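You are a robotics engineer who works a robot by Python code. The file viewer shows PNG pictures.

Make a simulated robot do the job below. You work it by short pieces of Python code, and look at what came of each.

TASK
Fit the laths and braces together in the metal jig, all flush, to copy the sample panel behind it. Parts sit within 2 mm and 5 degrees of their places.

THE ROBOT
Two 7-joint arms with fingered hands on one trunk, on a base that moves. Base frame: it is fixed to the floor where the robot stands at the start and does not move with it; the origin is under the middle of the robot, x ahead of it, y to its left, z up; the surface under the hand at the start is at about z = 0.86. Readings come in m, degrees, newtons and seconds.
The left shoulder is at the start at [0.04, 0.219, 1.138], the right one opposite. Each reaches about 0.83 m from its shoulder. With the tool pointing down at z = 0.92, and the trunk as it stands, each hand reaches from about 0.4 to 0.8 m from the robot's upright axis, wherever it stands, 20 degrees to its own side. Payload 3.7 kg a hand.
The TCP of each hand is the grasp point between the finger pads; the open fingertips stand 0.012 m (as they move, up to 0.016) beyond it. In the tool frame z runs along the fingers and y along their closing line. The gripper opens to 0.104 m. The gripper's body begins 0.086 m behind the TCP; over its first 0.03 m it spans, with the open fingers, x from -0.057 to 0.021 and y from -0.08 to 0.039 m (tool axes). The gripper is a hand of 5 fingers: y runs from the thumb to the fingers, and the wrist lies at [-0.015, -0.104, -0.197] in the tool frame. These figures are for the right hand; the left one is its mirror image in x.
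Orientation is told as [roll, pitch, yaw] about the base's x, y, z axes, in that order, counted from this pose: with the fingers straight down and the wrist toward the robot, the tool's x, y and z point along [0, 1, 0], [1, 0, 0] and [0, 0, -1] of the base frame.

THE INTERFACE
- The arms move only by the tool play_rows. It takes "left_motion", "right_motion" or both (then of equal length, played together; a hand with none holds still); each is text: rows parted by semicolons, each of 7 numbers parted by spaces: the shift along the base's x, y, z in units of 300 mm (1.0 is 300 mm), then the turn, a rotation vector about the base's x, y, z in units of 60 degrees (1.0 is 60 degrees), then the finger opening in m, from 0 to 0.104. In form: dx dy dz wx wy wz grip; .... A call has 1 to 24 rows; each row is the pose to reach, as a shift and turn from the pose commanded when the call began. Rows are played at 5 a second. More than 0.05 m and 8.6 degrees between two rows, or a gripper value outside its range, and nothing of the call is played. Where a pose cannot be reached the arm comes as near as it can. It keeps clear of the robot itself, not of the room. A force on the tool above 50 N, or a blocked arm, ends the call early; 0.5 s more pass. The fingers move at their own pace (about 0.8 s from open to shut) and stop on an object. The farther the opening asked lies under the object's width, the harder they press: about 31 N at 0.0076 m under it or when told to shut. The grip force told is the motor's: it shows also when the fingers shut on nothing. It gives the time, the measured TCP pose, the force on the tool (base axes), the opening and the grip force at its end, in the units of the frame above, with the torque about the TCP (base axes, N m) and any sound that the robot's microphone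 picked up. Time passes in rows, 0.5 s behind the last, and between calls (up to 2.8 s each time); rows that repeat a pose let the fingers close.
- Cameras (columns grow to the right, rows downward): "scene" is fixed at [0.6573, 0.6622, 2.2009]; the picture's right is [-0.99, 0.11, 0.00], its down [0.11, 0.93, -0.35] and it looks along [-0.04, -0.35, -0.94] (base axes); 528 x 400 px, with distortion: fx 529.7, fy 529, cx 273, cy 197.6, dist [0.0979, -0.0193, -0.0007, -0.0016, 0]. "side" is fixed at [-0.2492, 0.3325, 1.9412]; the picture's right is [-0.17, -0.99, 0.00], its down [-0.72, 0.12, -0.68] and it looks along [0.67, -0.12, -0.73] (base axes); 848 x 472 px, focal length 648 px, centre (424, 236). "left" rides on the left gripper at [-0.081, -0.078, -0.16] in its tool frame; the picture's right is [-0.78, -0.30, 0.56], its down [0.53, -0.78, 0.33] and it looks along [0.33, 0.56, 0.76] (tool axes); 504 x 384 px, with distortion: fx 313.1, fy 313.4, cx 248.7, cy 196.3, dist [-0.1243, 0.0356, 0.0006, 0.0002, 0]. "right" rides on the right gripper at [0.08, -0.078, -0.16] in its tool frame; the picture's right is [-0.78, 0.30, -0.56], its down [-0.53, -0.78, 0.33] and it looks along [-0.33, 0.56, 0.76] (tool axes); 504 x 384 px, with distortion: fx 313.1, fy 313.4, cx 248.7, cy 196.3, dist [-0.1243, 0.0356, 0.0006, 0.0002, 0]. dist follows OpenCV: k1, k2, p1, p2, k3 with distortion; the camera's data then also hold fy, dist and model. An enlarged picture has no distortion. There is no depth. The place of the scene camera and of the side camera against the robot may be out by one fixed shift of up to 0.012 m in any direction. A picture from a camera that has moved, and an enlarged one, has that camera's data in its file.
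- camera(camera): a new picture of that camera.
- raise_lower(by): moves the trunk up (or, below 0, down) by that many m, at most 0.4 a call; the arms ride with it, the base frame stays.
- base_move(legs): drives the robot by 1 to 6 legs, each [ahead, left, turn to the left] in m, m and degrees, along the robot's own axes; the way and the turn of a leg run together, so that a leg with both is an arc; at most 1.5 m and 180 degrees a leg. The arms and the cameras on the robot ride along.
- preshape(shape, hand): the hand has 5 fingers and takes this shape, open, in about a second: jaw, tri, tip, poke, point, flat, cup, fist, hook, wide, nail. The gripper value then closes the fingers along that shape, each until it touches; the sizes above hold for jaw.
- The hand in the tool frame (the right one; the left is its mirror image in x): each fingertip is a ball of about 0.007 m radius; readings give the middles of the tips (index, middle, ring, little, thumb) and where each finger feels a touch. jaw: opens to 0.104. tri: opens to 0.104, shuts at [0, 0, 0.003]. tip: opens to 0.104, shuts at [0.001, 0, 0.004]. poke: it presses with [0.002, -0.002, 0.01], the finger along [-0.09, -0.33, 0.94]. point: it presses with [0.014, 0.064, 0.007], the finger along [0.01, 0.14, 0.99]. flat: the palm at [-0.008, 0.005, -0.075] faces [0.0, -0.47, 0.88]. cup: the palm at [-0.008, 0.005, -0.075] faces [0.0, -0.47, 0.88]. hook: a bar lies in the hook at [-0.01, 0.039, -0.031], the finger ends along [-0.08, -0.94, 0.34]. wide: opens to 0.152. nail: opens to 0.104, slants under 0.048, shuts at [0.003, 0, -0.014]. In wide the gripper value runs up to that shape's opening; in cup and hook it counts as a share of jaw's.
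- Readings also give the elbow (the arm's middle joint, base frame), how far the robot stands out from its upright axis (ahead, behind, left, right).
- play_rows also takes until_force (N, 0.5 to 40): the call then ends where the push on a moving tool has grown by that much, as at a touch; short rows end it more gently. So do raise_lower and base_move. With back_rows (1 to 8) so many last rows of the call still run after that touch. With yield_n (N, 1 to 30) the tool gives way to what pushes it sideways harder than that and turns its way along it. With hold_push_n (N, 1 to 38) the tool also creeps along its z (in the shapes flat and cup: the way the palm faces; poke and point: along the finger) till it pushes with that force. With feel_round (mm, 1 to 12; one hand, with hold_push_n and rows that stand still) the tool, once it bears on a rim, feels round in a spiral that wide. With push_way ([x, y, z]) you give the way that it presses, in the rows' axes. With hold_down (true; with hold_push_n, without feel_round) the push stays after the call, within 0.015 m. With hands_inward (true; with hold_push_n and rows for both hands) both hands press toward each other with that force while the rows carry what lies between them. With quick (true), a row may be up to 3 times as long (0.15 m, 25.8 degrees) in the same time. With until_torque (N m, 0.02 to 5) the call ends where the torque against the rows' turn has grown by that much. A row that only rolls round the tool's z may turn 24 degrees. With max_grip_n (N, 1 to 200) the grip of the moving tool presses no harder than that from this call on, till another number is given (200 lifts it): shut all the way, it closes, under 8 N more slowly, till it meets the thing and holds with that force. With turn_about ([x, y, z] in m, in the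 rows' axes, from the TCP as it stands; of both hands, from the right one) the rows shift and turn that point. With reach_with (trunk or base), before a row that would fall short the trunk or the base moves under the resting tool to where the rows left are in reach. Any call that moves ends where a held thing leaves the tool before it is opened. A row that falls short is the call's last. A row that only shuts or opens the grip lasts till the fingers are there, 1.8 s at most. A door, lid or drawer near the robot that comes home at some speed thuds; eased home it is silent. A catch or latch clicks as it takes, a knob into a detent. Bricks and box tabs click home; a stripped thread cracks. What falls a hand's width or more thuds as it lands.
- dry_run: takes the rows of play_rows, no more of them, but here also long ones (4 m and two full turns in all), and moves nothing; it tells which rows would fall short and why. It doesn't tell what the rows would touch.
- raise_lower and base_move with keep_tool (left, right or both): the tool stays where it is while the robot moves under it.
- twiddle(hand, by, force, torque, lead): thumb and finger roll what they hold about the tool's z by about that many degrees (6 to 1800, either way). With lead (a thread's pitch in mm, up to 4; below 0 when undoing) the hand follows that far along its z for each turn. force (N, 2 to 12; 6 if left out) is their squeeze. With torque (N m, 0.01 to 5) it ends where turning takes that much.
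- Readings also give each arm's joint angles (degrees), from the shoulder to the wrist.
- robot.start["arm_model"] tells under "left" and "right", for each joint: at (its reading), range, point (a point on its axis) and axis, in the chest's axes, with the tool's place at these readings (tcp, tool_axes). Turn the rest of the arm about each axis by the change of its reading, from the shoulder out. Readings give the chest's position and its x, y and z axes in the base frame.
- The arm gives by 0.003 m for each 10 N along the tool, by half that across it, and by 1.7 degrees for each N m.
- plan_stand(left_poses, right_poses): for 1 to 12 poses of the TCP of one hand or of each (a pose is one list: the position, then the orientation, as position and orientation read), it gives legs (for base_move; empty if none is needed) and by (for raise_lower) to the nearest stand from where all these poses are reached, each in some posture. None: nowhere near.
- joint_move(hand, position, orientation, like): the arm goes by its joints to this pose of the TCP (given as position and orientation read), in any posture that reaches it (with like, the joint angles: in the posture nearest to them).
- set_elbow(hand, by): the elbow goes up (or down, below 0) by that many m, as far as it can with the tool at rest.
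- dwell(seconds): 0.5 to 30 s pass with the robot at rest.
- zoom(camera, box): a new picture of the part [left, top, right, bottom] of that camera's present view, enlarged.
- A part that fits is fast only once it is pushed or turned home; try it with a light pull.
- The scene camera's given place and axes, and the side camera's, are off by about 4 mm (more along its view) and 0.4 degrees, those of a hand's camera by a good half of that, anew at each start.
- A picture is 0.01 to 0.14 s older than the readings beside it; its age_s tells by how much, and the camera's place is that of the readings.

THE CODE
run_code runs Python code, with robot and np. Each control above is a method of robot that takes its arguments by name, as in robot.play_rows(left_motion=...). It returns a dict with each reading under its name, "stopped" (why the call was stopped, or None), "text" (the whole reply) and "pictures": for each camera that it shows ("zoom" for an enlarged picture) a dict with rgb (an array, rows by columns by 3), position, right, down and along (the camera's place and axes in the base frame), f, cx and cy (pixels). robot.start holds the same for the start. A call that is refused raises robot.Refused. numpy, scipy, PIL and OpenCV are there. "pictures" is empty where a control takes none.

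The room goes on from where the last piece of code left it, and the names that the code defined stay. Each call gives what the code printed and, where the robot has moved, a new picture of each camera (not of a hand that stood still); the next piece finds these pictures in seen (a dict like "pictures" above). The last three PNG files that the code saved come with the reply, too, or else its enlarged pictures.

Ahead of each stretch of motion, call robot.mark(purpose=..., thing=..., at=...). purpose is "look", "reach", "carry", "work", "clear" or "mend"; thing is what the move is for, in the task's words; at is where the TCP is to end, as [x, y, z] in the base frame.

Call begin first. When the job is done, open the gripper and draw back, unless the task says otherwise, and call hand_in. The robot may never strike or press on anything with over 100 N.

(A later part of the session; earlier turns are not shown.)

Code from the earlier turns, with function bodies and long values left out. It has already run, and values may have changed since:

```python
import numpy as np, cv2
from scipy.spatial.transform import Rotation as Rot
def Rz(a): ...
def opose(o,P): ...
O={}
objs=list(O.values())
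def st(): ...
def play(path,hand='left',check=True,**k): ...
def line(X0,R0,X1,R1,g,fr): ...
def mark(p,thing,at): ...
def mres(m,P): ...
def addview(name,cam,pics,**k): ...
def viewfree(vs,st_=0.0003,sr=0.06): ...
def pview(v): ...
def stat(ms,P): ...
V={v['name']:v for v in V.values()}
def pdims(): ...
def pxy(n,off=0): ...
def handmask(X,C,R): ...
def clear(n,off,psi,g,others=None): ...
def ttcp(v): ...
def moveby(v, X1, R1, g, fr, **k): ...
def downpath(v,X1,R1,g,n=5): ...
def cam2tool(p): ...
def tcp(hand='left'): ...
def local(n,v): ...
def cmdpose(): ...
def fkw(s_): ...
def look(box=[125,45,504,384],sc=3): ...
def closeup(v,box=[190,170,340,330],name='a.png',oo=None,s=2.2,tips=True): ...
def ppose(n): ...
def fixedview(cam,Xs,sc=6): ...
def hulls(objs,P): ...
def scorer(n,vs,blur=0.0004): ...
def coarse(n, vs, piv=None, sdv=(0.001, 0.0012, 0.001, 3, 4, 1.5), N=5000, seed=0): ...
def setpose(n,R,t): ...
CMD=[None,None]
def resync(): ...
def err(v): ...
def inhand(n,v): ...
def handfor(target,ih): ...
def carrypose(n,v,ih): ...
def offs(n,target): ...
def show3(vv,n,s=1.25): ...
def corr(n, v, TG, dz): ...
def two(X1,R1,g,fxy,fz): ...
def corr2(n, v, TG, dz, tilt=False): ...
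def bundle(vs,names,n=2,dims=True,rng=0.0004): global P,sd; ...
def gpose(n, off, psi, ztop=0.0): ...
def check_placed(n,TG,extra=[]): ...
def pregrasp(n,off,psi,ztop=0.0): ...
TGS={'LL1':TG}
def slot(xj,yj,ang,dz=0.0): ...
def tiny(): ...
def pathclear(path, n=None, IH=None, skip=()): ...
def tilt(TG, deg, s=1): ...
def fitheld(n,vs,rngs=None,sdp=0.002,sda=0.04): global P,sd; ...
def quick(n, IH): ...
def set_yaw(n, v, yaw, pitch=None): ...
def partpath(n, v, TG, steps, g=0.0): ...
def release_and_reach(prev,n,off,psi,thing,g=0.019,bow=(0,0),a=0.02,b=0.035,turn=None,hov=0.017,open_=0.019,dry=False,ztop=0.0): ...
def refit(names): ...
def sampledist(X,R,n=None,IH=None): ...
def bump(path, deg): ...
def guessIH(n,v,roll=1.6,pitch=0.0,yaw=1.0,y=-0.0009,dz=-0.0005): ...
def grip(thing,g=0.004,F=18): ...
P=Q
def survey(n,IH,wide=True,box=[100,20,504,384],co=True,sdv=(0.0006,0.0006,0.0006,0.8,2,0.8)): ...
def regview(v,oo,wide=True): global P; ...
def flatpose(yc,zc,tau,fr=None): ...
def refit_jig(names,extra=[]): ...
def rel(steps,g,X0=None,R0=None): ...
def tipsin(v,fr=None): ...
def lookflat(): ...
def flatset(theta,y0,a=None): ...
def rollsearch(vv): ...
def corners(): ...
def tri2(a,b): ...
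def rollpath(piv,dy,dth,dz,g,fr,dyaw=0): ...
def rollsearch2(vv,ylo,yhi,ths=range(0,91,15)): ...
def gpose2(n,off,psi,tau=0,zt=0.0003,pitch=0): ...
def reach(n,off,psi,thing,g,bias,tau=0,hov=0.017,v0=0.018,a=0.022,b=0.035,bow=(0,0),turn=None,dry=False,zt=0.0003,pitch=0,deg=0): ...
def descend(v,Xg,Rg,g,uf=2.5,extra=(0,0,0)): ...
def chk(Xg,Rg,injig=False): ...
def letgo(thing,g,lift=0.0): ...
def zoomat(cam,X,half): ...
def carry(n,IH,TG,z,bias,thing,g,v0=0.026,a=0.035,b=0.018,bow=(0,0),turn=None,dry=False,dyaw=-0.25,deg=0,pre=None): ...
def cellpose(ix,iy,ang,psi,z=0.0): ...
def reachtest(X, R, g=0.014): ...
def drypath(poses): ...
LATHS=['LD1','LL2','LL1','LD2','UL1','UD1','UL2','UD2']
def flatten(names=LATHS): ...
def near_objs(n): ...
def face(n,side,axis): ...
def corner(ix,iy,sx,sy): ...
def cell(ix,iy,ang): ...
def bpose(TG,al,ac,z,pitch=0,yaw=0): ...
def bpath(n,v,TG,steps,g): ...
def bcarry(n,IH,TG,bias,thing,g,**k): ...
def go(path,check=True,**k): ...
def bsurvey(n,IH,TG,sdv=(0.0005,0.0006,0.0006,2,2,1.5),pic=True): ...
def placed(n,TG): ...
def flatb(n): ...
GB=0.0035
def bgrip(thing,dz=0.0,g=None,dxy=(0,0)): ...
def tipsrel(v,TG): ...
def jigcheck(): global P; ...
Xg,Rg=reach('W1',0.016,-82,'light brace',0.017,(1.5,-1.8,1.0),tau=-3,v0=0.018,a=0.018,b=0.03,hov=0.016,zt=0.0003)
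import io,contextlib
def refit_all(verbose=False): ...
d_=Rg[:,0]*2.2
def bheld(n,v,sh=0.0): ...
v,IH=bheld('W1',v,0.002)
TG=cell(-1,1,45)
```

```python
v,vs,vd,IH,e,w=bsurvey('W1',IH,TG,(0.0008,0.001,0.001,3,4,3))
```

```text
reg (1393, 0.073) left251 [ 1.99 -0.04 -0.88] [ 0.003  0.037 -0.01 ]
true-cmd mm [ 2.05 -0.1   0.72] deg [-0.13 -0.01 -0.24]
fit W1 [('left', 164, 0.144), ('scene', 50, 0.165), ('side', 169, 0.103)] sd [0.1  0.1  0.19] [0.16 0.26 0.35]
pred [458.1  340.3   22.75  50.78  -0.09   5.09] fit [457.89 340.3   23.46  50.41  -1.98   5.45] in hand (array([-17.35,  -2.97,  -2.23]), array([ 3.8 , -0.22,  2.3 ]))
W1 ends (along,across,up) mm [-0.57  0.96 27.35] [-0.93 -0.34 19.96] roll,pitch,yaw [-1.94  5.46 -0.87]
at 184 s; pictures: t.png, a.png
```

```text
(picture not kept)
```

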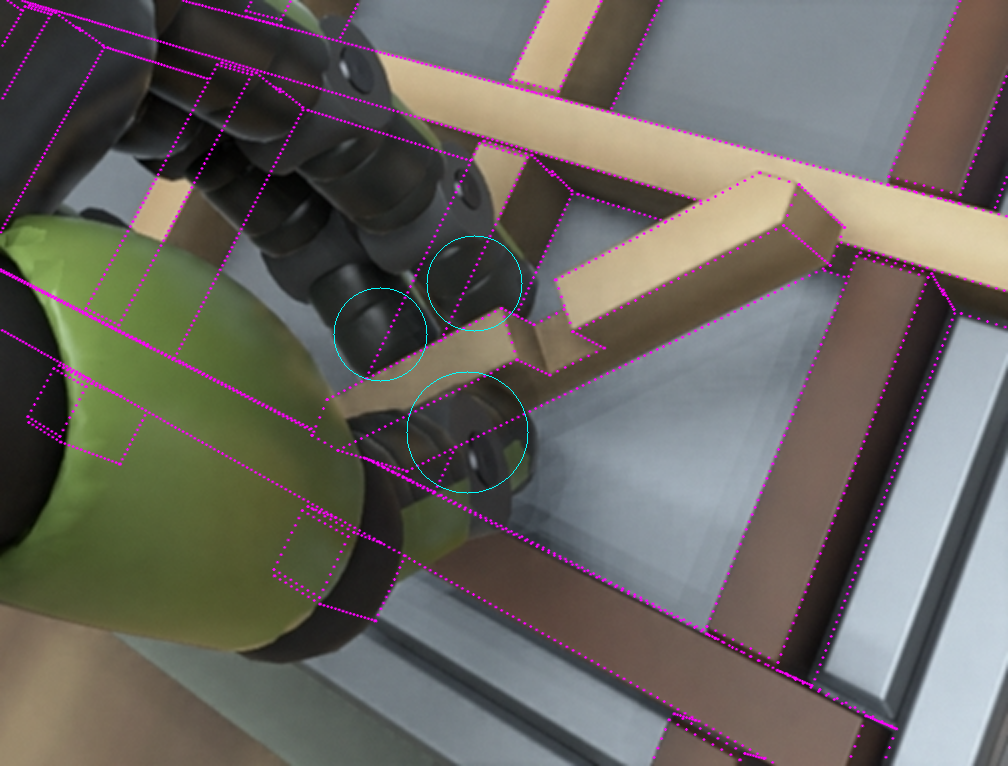

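```python
path,IH=bpath('W1',v,TG,[(-1.3,0,21,5),(-1.3,0,18,5),(-0.2,0,16.8,5),(0.9,0,16.8,5),(0.9,0,16.8,5)],GB)
r=go(path,until_force=3)
if r['stopped']: resync()
```

```text
t 185.2 stop None pos [0.4703, 0.3555, 0.9151] [-5.4, -2.1, -34.6] F [-0.1, -0.2, -0.2] w 0.0056 grip 8.5 q [61.7, 119.6, -83.9, 93.2, 143.9, -54.0, -67.5] chest [0.1008, -0.154, 1.1329]
   | left_touch: [[-0.0089, 0.002, 0.0039], [0.0096, 0.0041, 0.0031], -, -, [-0.0001, -0.0038, 0.0024]]
at 185 s; pictures: scene, left, side
```

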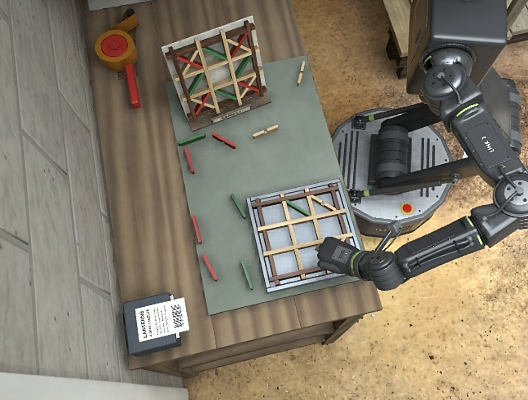

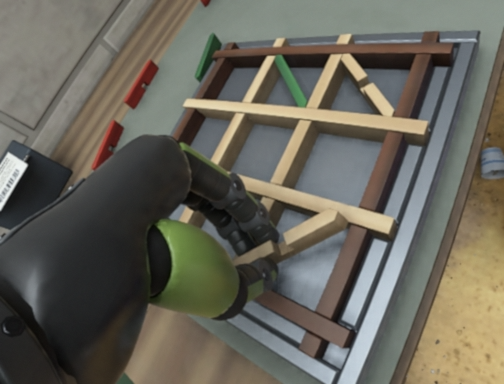

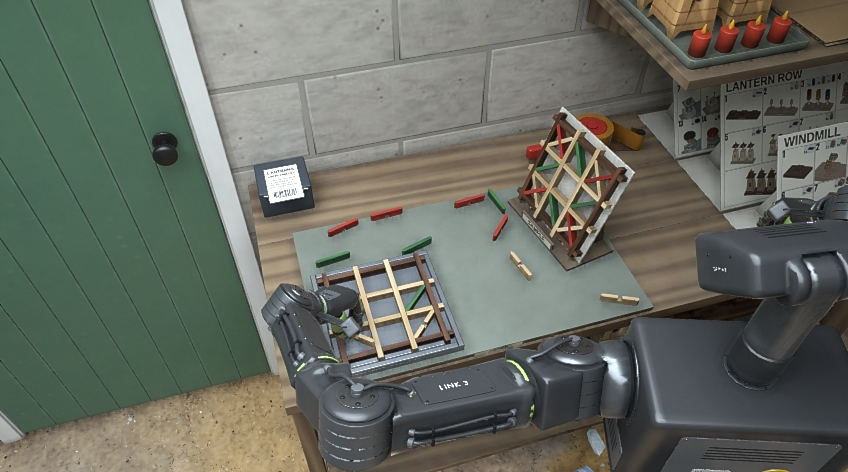

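```python
v,vs,vd,IH,e,w=bsurvey('W1',IH,TG)
```

```text
reg (1423, 0.084) left254 [ 0.96 -0.14  0.14] [-0.019  0.034  0.072]
true-cmd mm [ 1.84 -0.47  0.89] deg [-0.37 -0.12 -0.19]
fit W1 [('left', 159, 0.075), ('scene', 54, 0.27), ('side', 156, 0.087)] sd [0.11 0.11 0.2 ] [0.2  0.25 0.38]
pred [458.99 340.96  16.8   51.31  -0.23   5.12] fit [458.87 341.06  17.26  52.15   0.74   4.93] in hand (array([-17.45,  -2.84,  -2.67]), array([ 2.94, -0.45,  3.19]))
W1 ends (along,across,up) mm [ 0.6 -0.6 20.8] [ 0.31  0.63 14.11] roll,pitch,yaw [0.71 4.94 0.87]
at 185 s; pictures: t.png, a.png
```

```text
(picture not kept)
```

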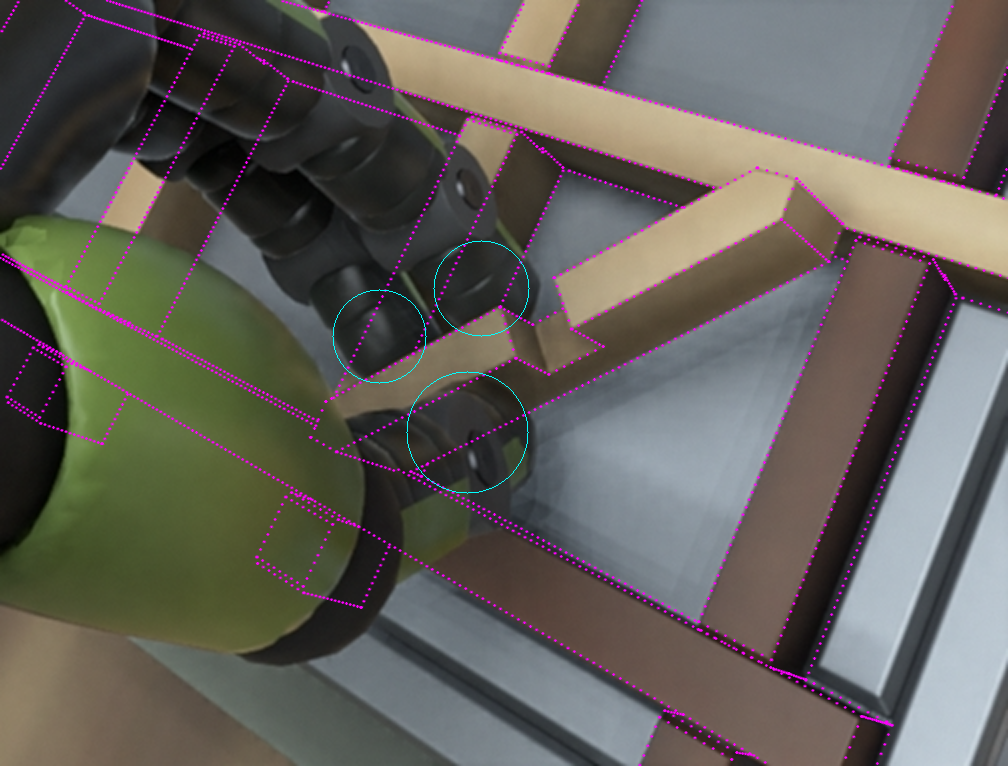

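```python
path,IH=bpath('W1',v,TG,[(0.5,0,15.8,3.8,0.2),(0.45,0,13.8,1.8,0.2),(0.3,0,12,0,0.2),(0.1,0,10.8,-0.7,0.2),(0.1,0,10.8,-0.7,0.2)],GB)
mark('work','light brace',path[-1][0])
r=go(path,until_force=3)
if r['stopped']: resync()
```

```text
t 186.7 stop None pos [0.4693, 0.3543, 0.9108] [0.4, -3.1, -35.5] F [-0.5, 0.3, 1.1] w 0.0046 grip 4.3 q [63.3, 122.3, -86.2, 98.2, 141.9, -47.5, -70.3] chest [0.1005, -0.1543, 1.1329]
   | left_touch: [[-0.0082, 0.0029, 0.0043], [0.0101, 0.0067, 0.0049], -, -, [0.0002, -0.004, 0.0031]]
at 187 s; pictures: scene, left, side
```

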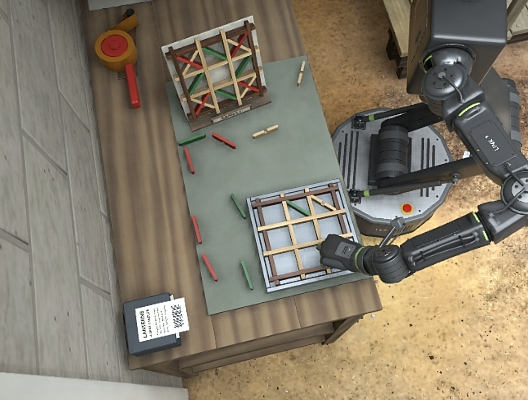

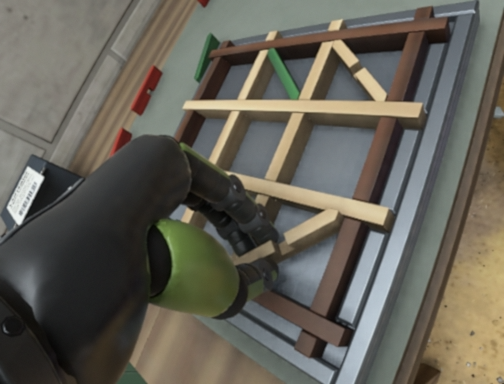

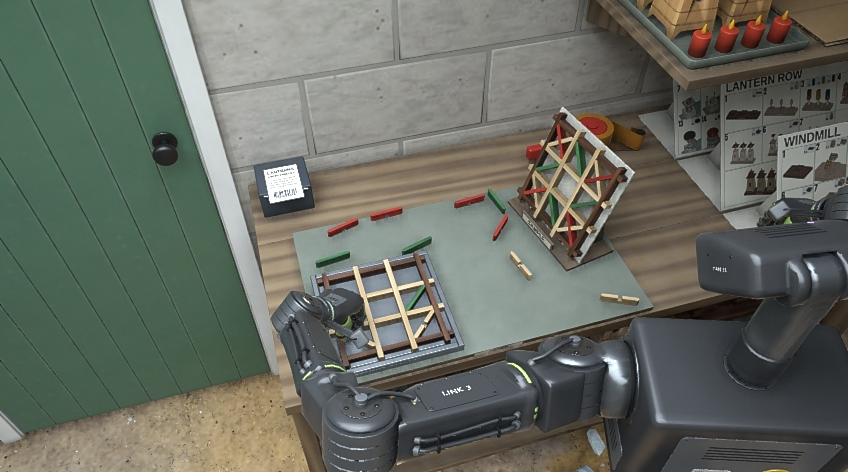

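```python
v,vs,vd,IH,e,w=bsurvey('W1',IH,TG,(0.0006,0.0008,0.001,2,3,3))
```

```text
reg (1358, 0.074) left257 [ 1.28 -0.04  0.7 ] [ 0.02  -0.02  -0.044]
true-cmd mm [ 1.74 -0.02  0.89] deg [-0.19 -0.25 -0.13]
fit W1 [('left', 136, 0.127), ('scene', 37, 0.359), ('side', 98, 0.169)] sd [0.18 0.17 0.26] [0.29 0.37 0.57]
pred [458.61 341.25  10.53  51.54   0.    -0.92] fit [456.85 340.64  12.69  51.89  -1.44  -0.87] in hand (array([-18.92,  -4.23,  -4.91]), array([ 2.57, -0.42,  1.75]))
W1 ends (along,across,up) mm [-1.13  0.9  12.3 ] [-1.14  1.76 13.48] roll,pitch,yaw [-1.44 -0.87  0.62]
at 187 s; pictures: t.png, a.png
```

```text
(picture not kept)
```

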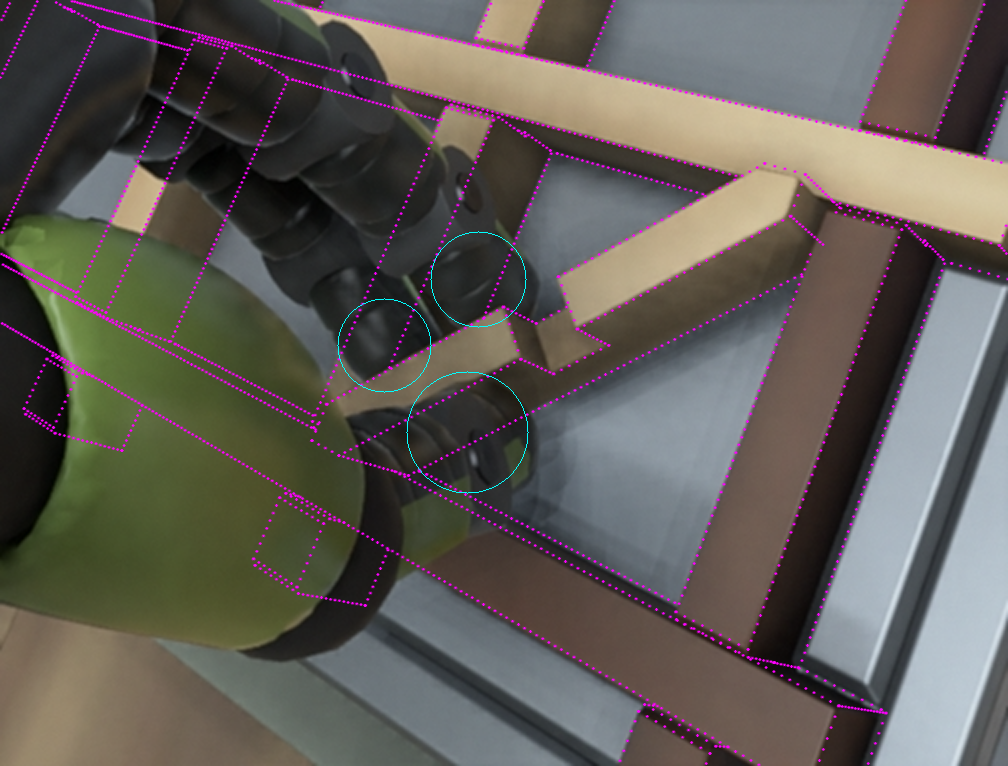

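```python
letgo('light brace',0.015,0.001)
```

```text
t 187.4 stop None pos [0.4694, 0.3536, 0.9117] [0.4, -3.1, -35.5] F [-0.5, -0.1, 0.0] w 0.0121 grip 0.0 q [63.2, 122.3, -86.0, 98.4, 141.8, -47.5, -70.0] chest [0.1005, -0.1541, 1.1329]
   | left_touch: [-, [0.0125, 0.0118, 0.01], -, -, -]
at 187 s; pictures: scene, left, side
```

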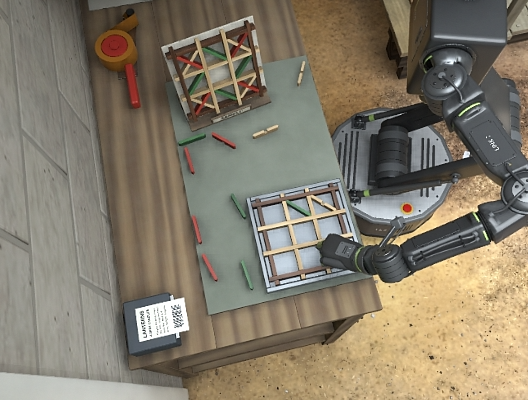

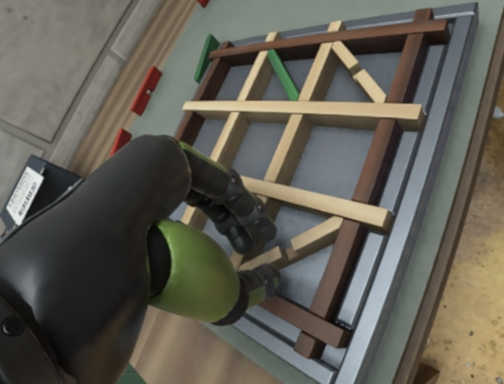

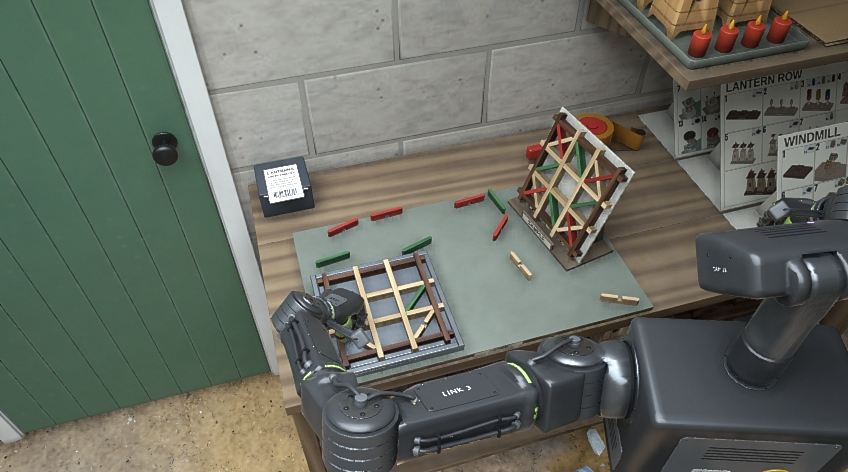

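```python
def dropcheck(n,TG,zs=(0,)):
    placed(n,TG)
    v=look([100,20,504,384]); regview(v,[o for o in objs if o['name']!=n]); err(v)
    R,t=TG; vs=fixedview('scene',[t+[0,0,0.01]]); vd=fixedview('side',[t+[0,0,0.01]])
    best=[]
    for z in zs:
        setpose(n,R,t+[0,0,z/1000]); f=scorer(n,[v,vs,vd],0.0004); rg=np.random.default_rng(0); D=rg.normal(size=(2500,6))*[0.0005,0.0005,0.0004,0.6,1.5,0.6]
        Rs=R@Rot.from_euler('ZXY',D[:,3:],degrees=True).as_matrix(); ts=t+[0,0,z/1000]+D[:,:3]@R.T; s=f(Rs,ts); i=s.argmax(); best.append((s[i],z,Rs[i],ts[i]))
    best.sort(key=lambda b:-b[0]); print([(round(b[0]),b[1]) for b in best]); setpose(n,*best[0][2:]); fitheld(n,[v,vs,vd],[(0.0005,0.0002),(0.0003,0.00012)],0.0005,0.02) if False else fitheld(n,[v,vs,vd],None,0.0005,0.02)
    e,w=offs(n,TG); tiny(); closeup(v,[170,170,370,340],'a.png',[O[k] for k in [n]+LATHS+[m for m in TGS if m!=n and m not in LATHS]],2); return v,e
v,e=dropcheck('W1',TG,(0,3,6,9))
```

```text
reg (1366, 0.079) left260 [ 0.2   0.21 -0.73] [-0.06  -0.003  0.048]
true-cmd mm [ 1.44 -0.85  0.28] deg [-0.22 -0.19 -0.11]
[(121, 3), (95, 6), (94, 0), (61, 9)]
fit W1 [('left', 135, 0.062), ('scene', 30, 0.406), ('side', 72, 0.207)] sd [0.18 0.13 0.27] [0.26 0.33 0.5 ]
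W1 ends (along,across,up) mm [-0.43  1.36  2.4 ] [-0.44  0.68  1.95] roll,pitch,yaw [-0.58  0.34 -0.51]
at 187 s; pictures: t.png, a.png
```

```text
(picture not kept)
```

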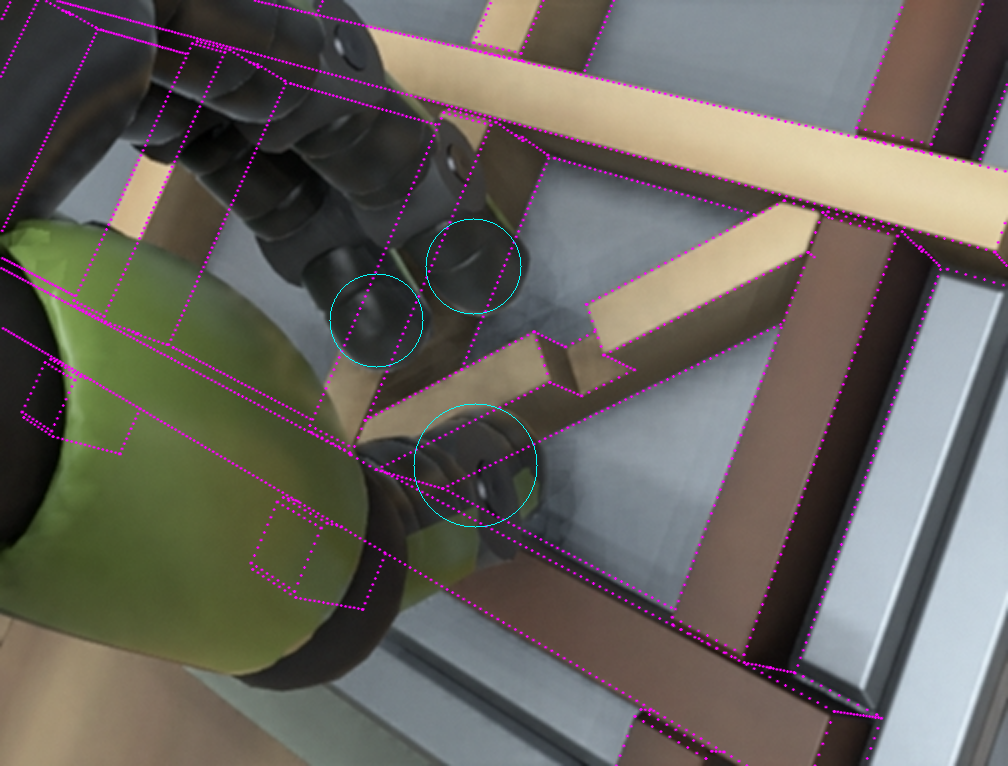

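```python
placed('W1',TG); YAWG=2.0
X_,R_=gpose2('W3',0.0175,-72,-3); print(sampledist(X_,R_))
Xg,Rg=reach('W3',0.0175,-72,'light brace',0.018,(2.0,-2.0,0.8),tau=-3,v0=0.008,a=0.022,b=0.035,hov=0.016,zt=0.0)
```

```text
50
14 rows
clear UD1:-2 W1:7 W1:13 UL1:16 LL2:18 G4:19 UD2:19 jig:30 :99 :99 :99 W3:18 W3:14 :99
t 191.2 stop None pos [0.6156, -0.017, 0.9042] [0.2, -3.1, -70.2] F [0.1, 0.5, -0.5] w 0.0172 grip 0.1 q [53.4, 64.5, -49.9, 104.4, 93.6, -62.9, -26.4] chest [0.0998, -0.1551, 1.1325]
at 191 s; pictures: scene, left, side
```

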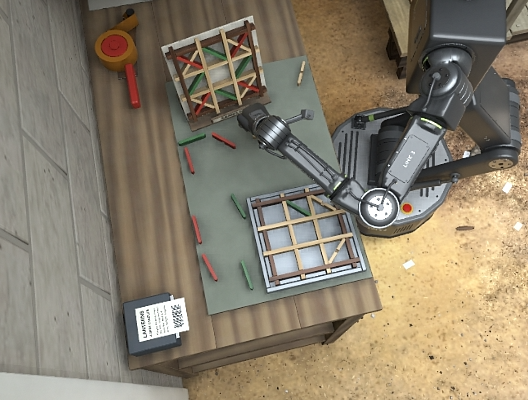

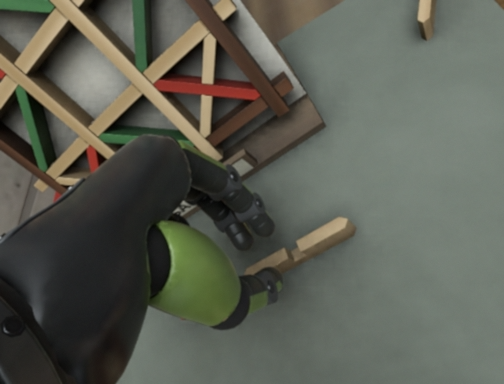

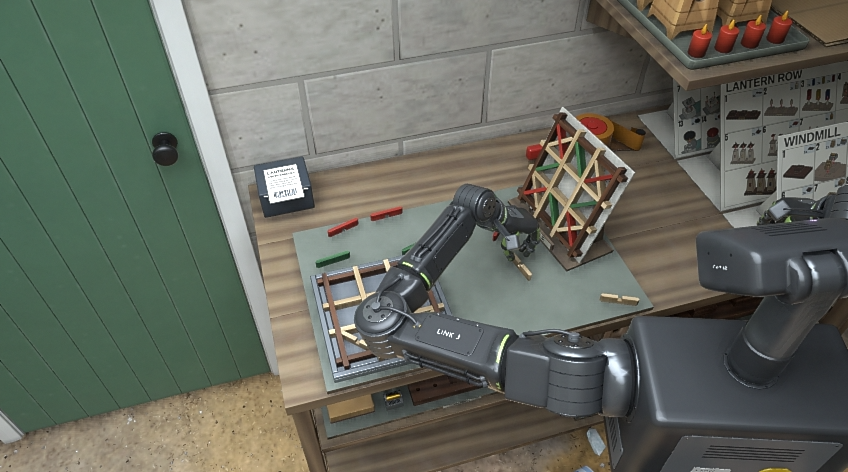

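```python
r_=refit_all()
v=chk(Xg,Rg,True)
closeup(v,[180,160,400,350],'a.png',[O[k] for k in['W3']],1.6)
```

```text
G4 ends (along,across,up) mm [0.2  0.91 0.25] [ 0.2   0.47 -0.08] roll,pitch,yaw [ 0.49  0.24 -0.32]
W2 ends (along,across,up) mm [-0.24  0.73 -0.61] [-0.24  0.71 -0.32] roll,pitch,yaw [-0.06 -0.21 -0.01]
W1 ends (along,across,up) mm [ 0.51  0.32 -0.08] [ 0.51 -0.16  0.12] roll,pitch,yaw [ 0.01 -0.15 -0.35]
lath end heights {'LD1': [-0.4, -0.0], 'LL2': [-0.3, -0.3], 'LL1': [-0.3, -0.4], 'LD2': [-0.4, -0.4], 'UL1': [-0.4, -0.1], 'UD1': [-0.1, -0.3], 'UL2': [-0.1, -0.1], 'UD2': [-0.3, -0.2]}
reg (115, 0.049) left265 [ 0.91 -0.42  1.17] [-0.008  0.007 -0.03 ]
true-cmd mm [ 2.38 -3.22 -0.6 ] deg [-0.04 -0.21  0.06]
hand - wanted, tool axes mm [ -0.06   2.04 -14.51] deg [-0.11  0.17  0.25]
at 191 s; pictures: t.png, a.png
```

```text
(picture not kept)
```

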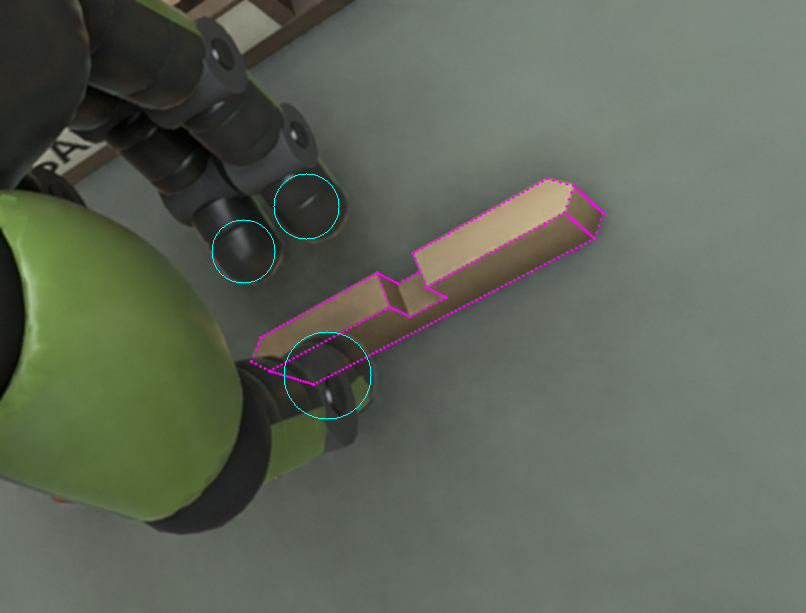

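```python
for n_ in('G4','W2','W1'): flatb(n_)
def descend2(v,Xg,Rg,g,uf=None,k=0.8,ex=(0,0)):
    X,R=ttcp(v); b=(X-CMD[0])*1000; return descend(v,Xg,Rg,g,uf,extra=(ex[0],ex[1],-(0.7-b[2])*k))
descend2(v,Xg,Rg,0.018,ex=(0.4,0));
```

```text
t 192.4 stop None pos [0.6164, -0.015, 0.8901] [-0.4, -2.8, -70.2] F [0.1, 0.9, 0.7] w 0.0172 grip 0.0 q [51.8, 64.3, -50.3, 103.5, 93.5, -61.7, -27.7] chest [0.0998, -0.1551, 1.1325]
at 192 s; pictures: scene, left, side
```

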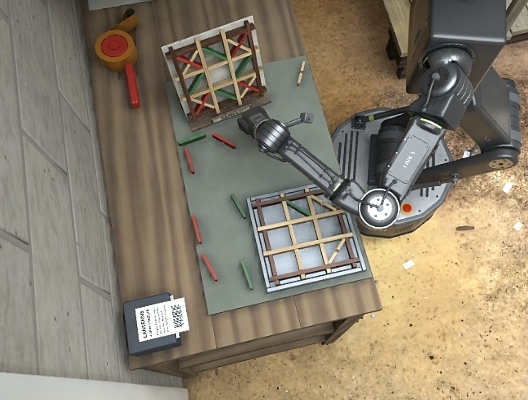

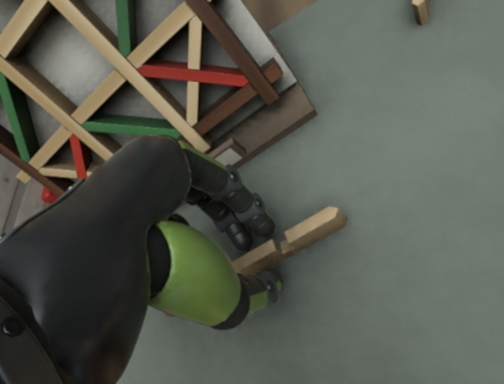

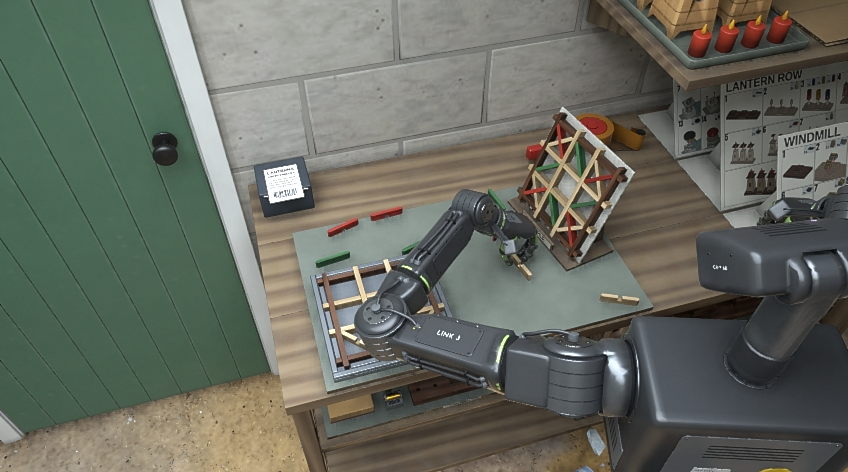

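```python
v=chk(Xg,Rg,True); tipsrel(v,opose(O['W3'],P));
```

```text
reg (99, 0.057) left266 [ 0.96 -1.    0.53] [-0.009  0.015  0.03 ]
true-cmd mm [ 2.18 -2.83  0.18] deg [-0.06  0.3  -0.34]
hand - wanted, tool axes mm [ 0.32 -0.3   0.25] deg [ 0.16 -0.5   0.38]
index, middle, thumb in the slot frame [[9.8, -17.4, 14.0], [26.7, -15.5, 14.4], [17.3, 16.6, 12.5]]
at 192 s; pictures: t.png
```

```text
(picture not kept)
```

```python
bgrip('light brace')
```

```text
t 193.7 stop None pos [0.6164, -0.0152, 0.8902] [-0.4, -2.8, -70.2] F [0.0, 0.0, 0.2] w 0.0067 grip 16.2 q [51.8, 64.3, -50.3, 103.6, 93.4, -61.7, -27.7] chest [0.0998, -0.1551, 1.1325]
   | left_mean force: [-0.26, -0.25, -0.03]
   | left_touch: [[-0.008, 0.0045, 0.003], [0.0101, 0.004, 0.0024], -, -, [0.0, -0.0042, 0.0015]]
   | right_mean force: [-0.06, 0.21, -0.32]
[[-8.   7.9  3.8]
 [10.1  7.8  3.1]
 [ 0.2 -8.5  2.6]]
at 194 s; pictures: scene, left, side
```

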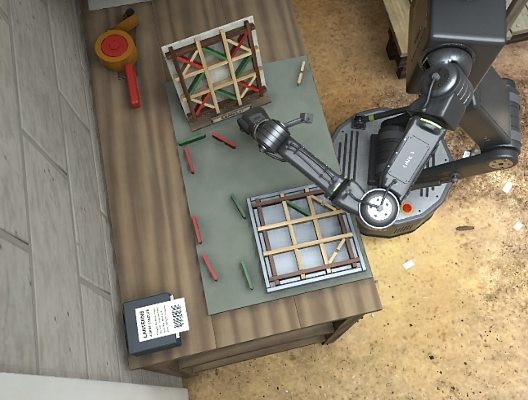

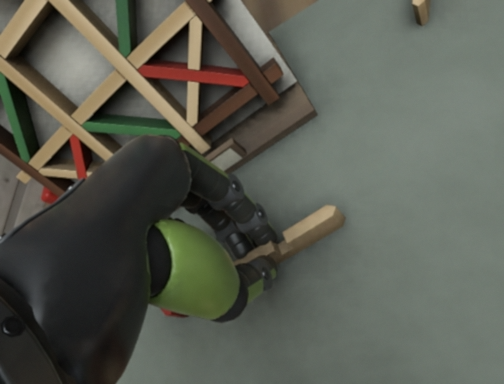

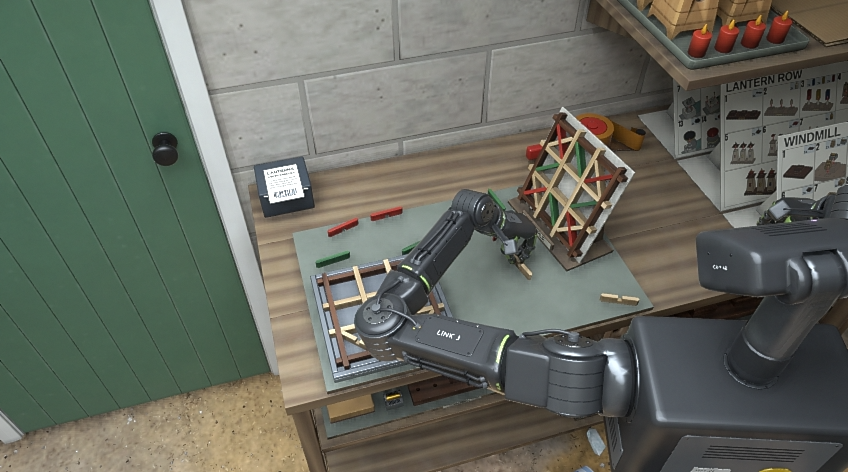

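```python
v,IH=bheld('W3',v)
```

```text
reg (5, 0.071) left267 [ 0.08  0.03 -0.04] [ 0.001 -0.001  0.001]
true-cmd mm [ 1.41 -1.94 -0.27] deg [-0.06  0.28 -0.37]
fit W3 [('left', 70, 0.171), ('scene', 77, 0.402), ('side', 141, 0.21)] sd [0.17 0.14 0.21] [0.24 0.47 0.46]
pred [599.75 -21.2  -11.5   20.66   1.16   0.51] fit [599.21 -19.77  -9.49  21.31   2.82   0.16] in hand (array([-17.95,  -1.82,  -3.27]), array([-1.63, -0.39,  5.67]))
[-17.88  -3.54  14.07]
at 194 s; pictures: t.png, a.png
```

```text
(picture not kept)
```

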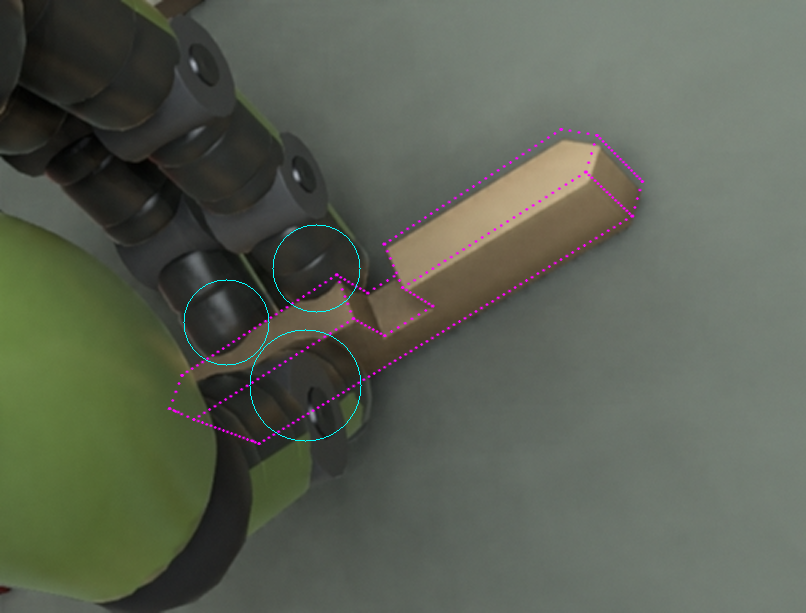

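```python
def samepose(vn,vo):
    vn['R0']=vo['R0']; vn['t0']=vo['t0']
    if 'piv' in vo: vn['piv']=vo['piv']
    for k in ['t0','t1','t2','r0','r1','r2']: P[vn['name']+'.'+k]=P[vo['name']+'.'+k]
def pinhand(n,v):
    IH=inhand(n,v); top=IH[1]+IH[0]@[0,0,P['bh']]; w=np.degrees(Rot.from_matrix(np.diag([1,-1,-1.])@IH[0]).as_rotvec())
    print('in hand: top',np.round(top*1000,2),'roll,pitch,yaw',np.round(w,2)); return IH
def bheld(n,vprev,sh=0.0,same=True):
    IH=guessIH(n,vprev,roll=4,yaw=0,y=-0.0015,dz=-0.001); IH=(IH[0],IH[1]-[sh,0,0])
    v=look([100,20,504,384])
    if same: samepose(v,vprev)
    else: regview(v,near_objs(n))
    carrypose(n,v,IH); t=opose(O[n],P)[1]+[0,0,0.01]; vs=fixedview('scene',[t]); vd=fixedview('side',[t])
    coarse(n,[v,vs,vd],None,(0.0008,0.001,0.0008,3,4,1.5)); fitheld(n,[v,vs,vd],None,0.0008,0.04); IH=pinhand(n,v); tiny()
    closeup(v,[200,170,370,320],'a.png',[O[n]],1.6); return v,IH
vp=V['left266'] if 'left266' in V else None
print(vp is not None)
P['W3.z']=0; P['W3.rx']=0; P['W3.ry']=0; O['W3']['injig']=False
setpose('W3',Rz(np.radians(18)),np.array([0.6001,-0.0221,P['z0']]))
v,IH=bheld('W3',vp)
```

```text
True
fit W3 [('left', 138, 0.095), ('scene', 74, 0.483), ('side', 168, 0.077)] sd [0.14 0.11 0.19] [0.2  0.31 0.35]
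in hand: top [-17.56  -1.96  -1.67] roll,pitch,yaw [ 5.24 -2.11  1.13]
at 194 s; pictures: t.png, a.png
```

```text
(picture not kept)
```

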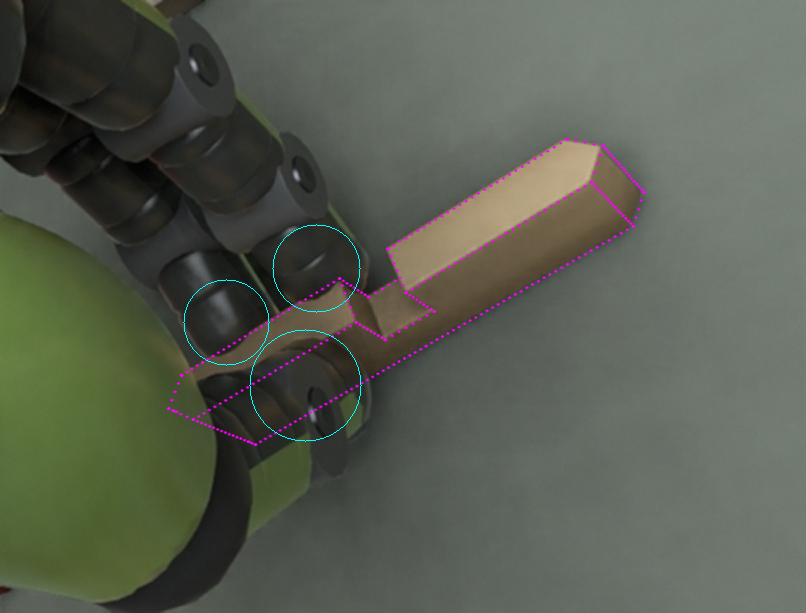

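```python
def fitb(n,views,sdp,sda):
    buf=io.StringIO(); keep={k:P[k] for k in P if k.startswith(n+'.')}
    with contextlib.redirect_stdout(buf): fitheld(n,views,None,sdp,sda)
    t=buf.getvalue(); res=eval(t[t.index('['):t.index(']')+1]); bad=[c for c,k,s in res if c!='left' and (s>0.16 or k<25)]
    if bad:
        views=[w for w in views if w['cam'] not in bad]; P.update(keep); fitheld(n,views,None,sdp,sda)
    else: print(t,end='')
    return views
def bsurvey(n,IH,TG,sdv=(0.0004,0.0005,0.0004,2,2,1.5),pic=True,sdp=0.0004):
    v=look([100,20,504,384]); regview(v,near_objs(n)); err(v); carrypose(n,v,IH)
    t=opose(O[n],P)[1]+[0,0,0.01]; vs=fixedview('scene',[t]); vd=fixedview('side',[t])
    coarse(n,[v,vs,vd],[-IH[1][0],0,0.013],sdv); fitb(n,[v,vs,vd],sdp,0.03); IH=pinhand(n,v); e,w=offs(n,TG); tiny()
    if pic: closeup(v,[180,160,380,330],'a.png',[O[k] for k in [n]+LATHS+[m for m in TGS if m!=n and m not in LATHS]],1.8)
    return v,vs,vd,IH,e,w
TG=cell(1,-1,45); TGS['W3']=TG
bcarry('W3',IH,TG,(2.0,-1.3,0.8),'light brace',GB,v0=0.018,a=0.04,b=0.02,dyaw=0.1)
```

```text
diagonal 79.0 play +- 0.64 centre off nominal [ 0.54 -0.28]
10 rows
clear :99 :99 :99 :99 :99 jig:30 UD2:17 LD2:13 LD2:8 LD2:1
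t 196.9 stop None pos [0.6171, 0.2376, 0.9223] [-6.9, -5.3, -38.9] F [-0.6, -0.4, -0.8] w 0.0055 grip 7.8 q [41.7, 96.3, -51.6, 88.9, 129.3, -50.6, -45.0] chest [0.101, -0.1542, 1.1306]
   | left_touch: [[-0.0076, 0.0032, 0.0045], [0.0088, 0.0021, 0.0034], -, -, [-0.0002, -0.0048, 0.0028]]
at 197 s; pictures: scene, left, side
```

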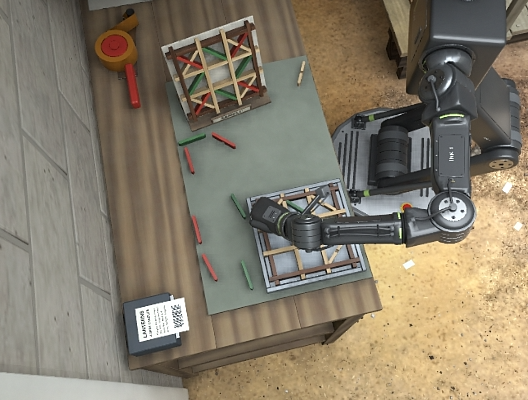

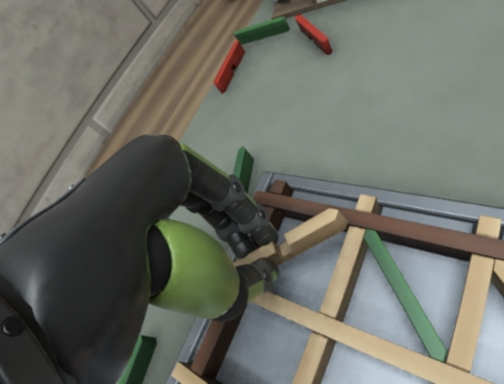

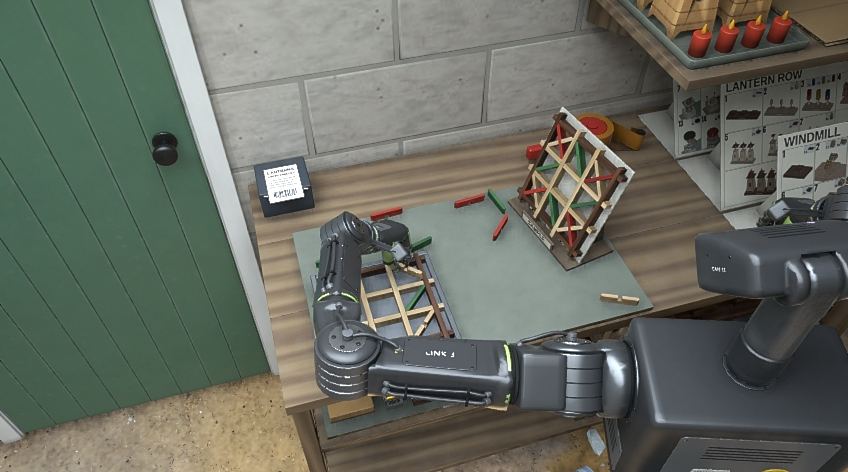

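```python
v,vs,vd,IH,e,w=bsurvey('W3',IH,TG,(0.0005,0.0007,0.0005,3,3,2.5))
```

```text
reg (861, 0.071) left273 [ 0.99 -0.25  0.63] [-0.01   0.122 -0.022]
true-cmd mm [ 2.86 -0.98  0.42] deg [-0.03 -0.01 -0.16]
fit W3 [('left', 153, 0.095), ('scene', 59, 0.125), ('side', 169, 0.074)] sd [0.09 0.1  0.15] [0.18 0.25 0.31]
in hand: top [-17.2   -2.6   -0.14] roll,pitch,yaw [ 4.16 -1.58 -1.24]
W3 ends (along,across,up) mm [-0.47  1.34 24.69] [-0.89 -1.96 17.35] roll,pitch,yaw [-1.25  5.44 -2.38]
at 197 s; pictures: t.png, a.png
```

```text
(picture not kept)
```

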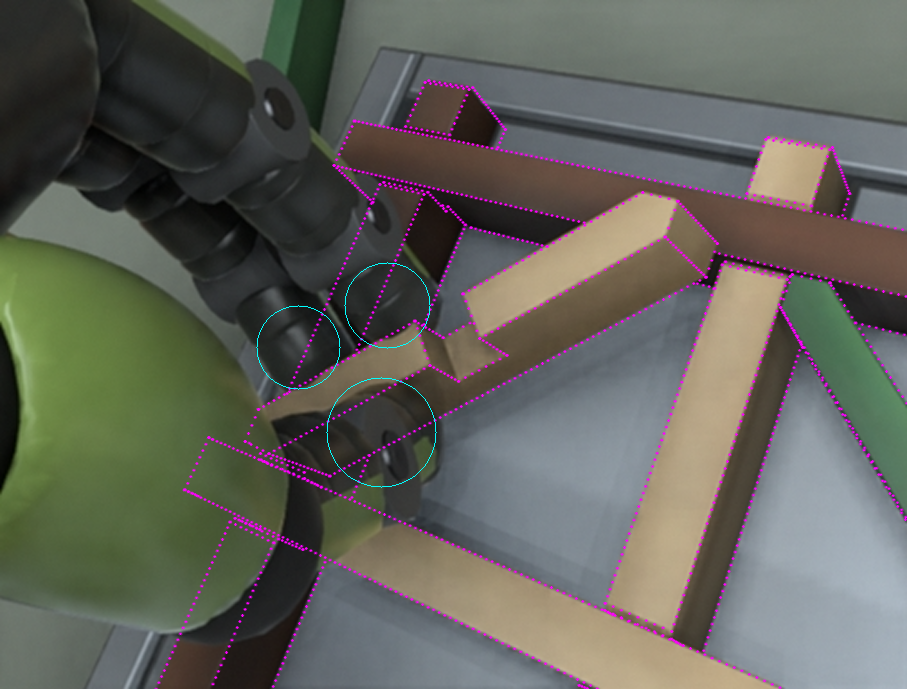

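```python
path,IH=bpath('W3',v,TG,[(-1.5,0,21.3,5),(-1.5,0,20,5),(-1.2,0,17.8,5),(-0.1,0,16.8,5),(0.9,0,16.8,5),(0.9,0,16.8,5)],GB)
r=go(path,until_force=3)
if r['stopped']: resync()
```

```text
t 198.5 stop None pos [0.6157, 0.2395, 0.9168] [-6.9, -3.9, -36.5] F [0.0, 0.3, -0.4] w 0.0056 grip 7.8 q [40.9, 96.7, -51.4, 90.1, 126.8, -49.1, -41.1] chest [0.1011, -0.1542, 1.1306]
   | left_touch: [[-0.0083, 0.0026, 0.0044], [0.0089, 0.0035, 0.0036], -, -, [-0.0005, -0.0049, 0.0032]]
at 199 s; pictures: scene, left, side
```

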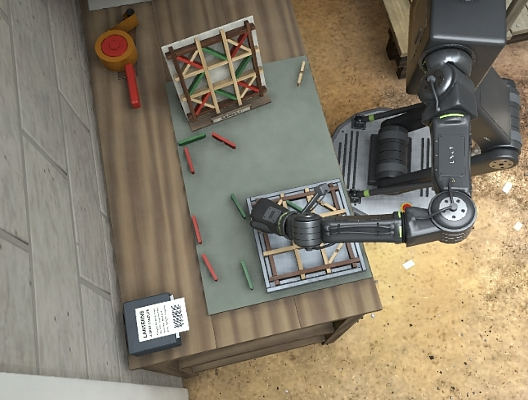

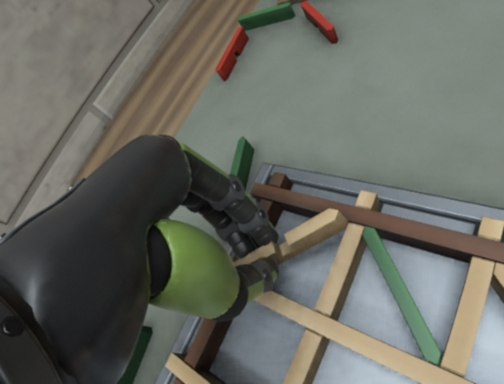

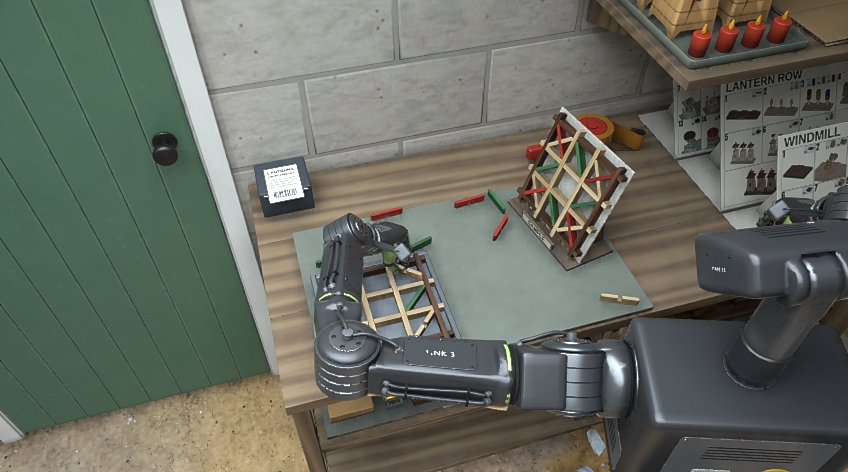

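```python
v,vs,vd,IH,e,w=bsurvey('W3',IH,TG)
```

```text
reg (788, 0.068) left276 [ 1.5  -0.23  0.52] [-0.04   0.077 -0.026]
true-cmd mm [ 1.27 -0.99 -0.34] deg [-0.29  0.23 -0.14]
fit W3 [('left', 155, 0.068), ('scene', 64, 0.125), ('side', 167, 0.069)] sd [0.09 0.1  0.14] [0.18 0.24 0.31]
in hand: top [-17.12  -2.47  -0.03] roll,pitch,yaw [ 3.74 -0.89 -1.73]
W3 ends (along,across,up) mm [-0.1   1.3  20.13] [-0.53  0.64 11.98] roll,pitch,yaw [-0.43  6.02 -0.46]
at 199 s; pictures: t.png, a.png
```

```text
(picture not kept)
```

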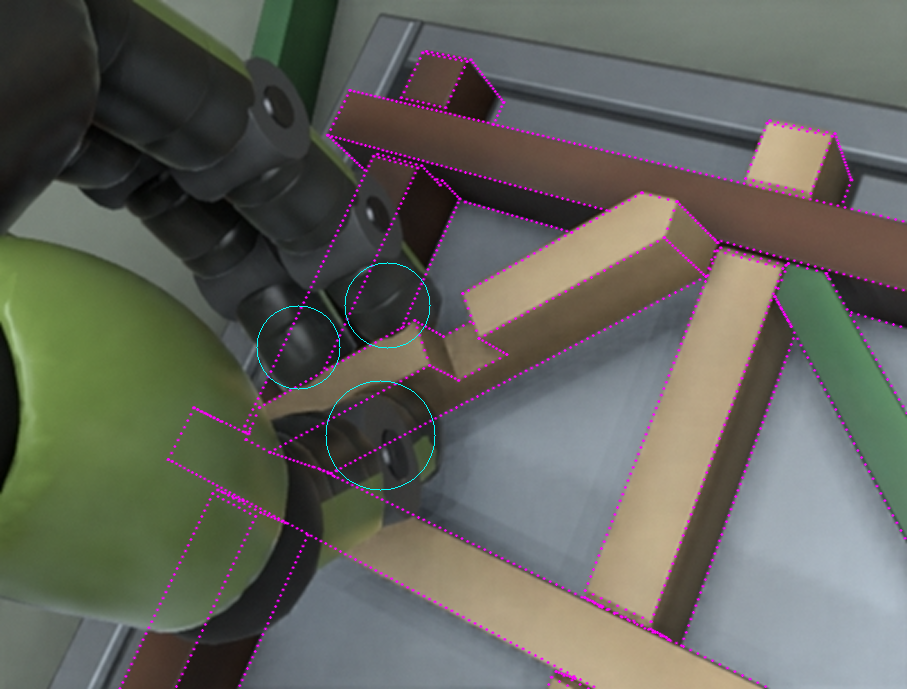

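```python
path,IH=bpath('W3',v,TG,[(0.55,0,15.7,4.8),(0.55,0,15.5,4.4),(0.55,0,15.5,4.4)],GB)
r=go(path,until_force=3)
if r['stopped']: resync()
```

```text
t 199.3 stop None pos [0.6169, 0.2394, 0.9184] [-5.1, -3.7, -36.3] F [-0.8, -0.5, -0.2] w 0.0056 grip 7.9 q [40.6, 97.2, -51.0, 91.6, 124.4, -47.6, -39.3] chest [0.1009, -0.1543, 1.1306]
   | left_touch: [[-0.0081, 0.0032, 0.0046], [0.0088, 0.0042, 0.0036], -, -, [-0.0004, -0.0048, 0.0031]]
at 199 s; pictures: scene, side
```

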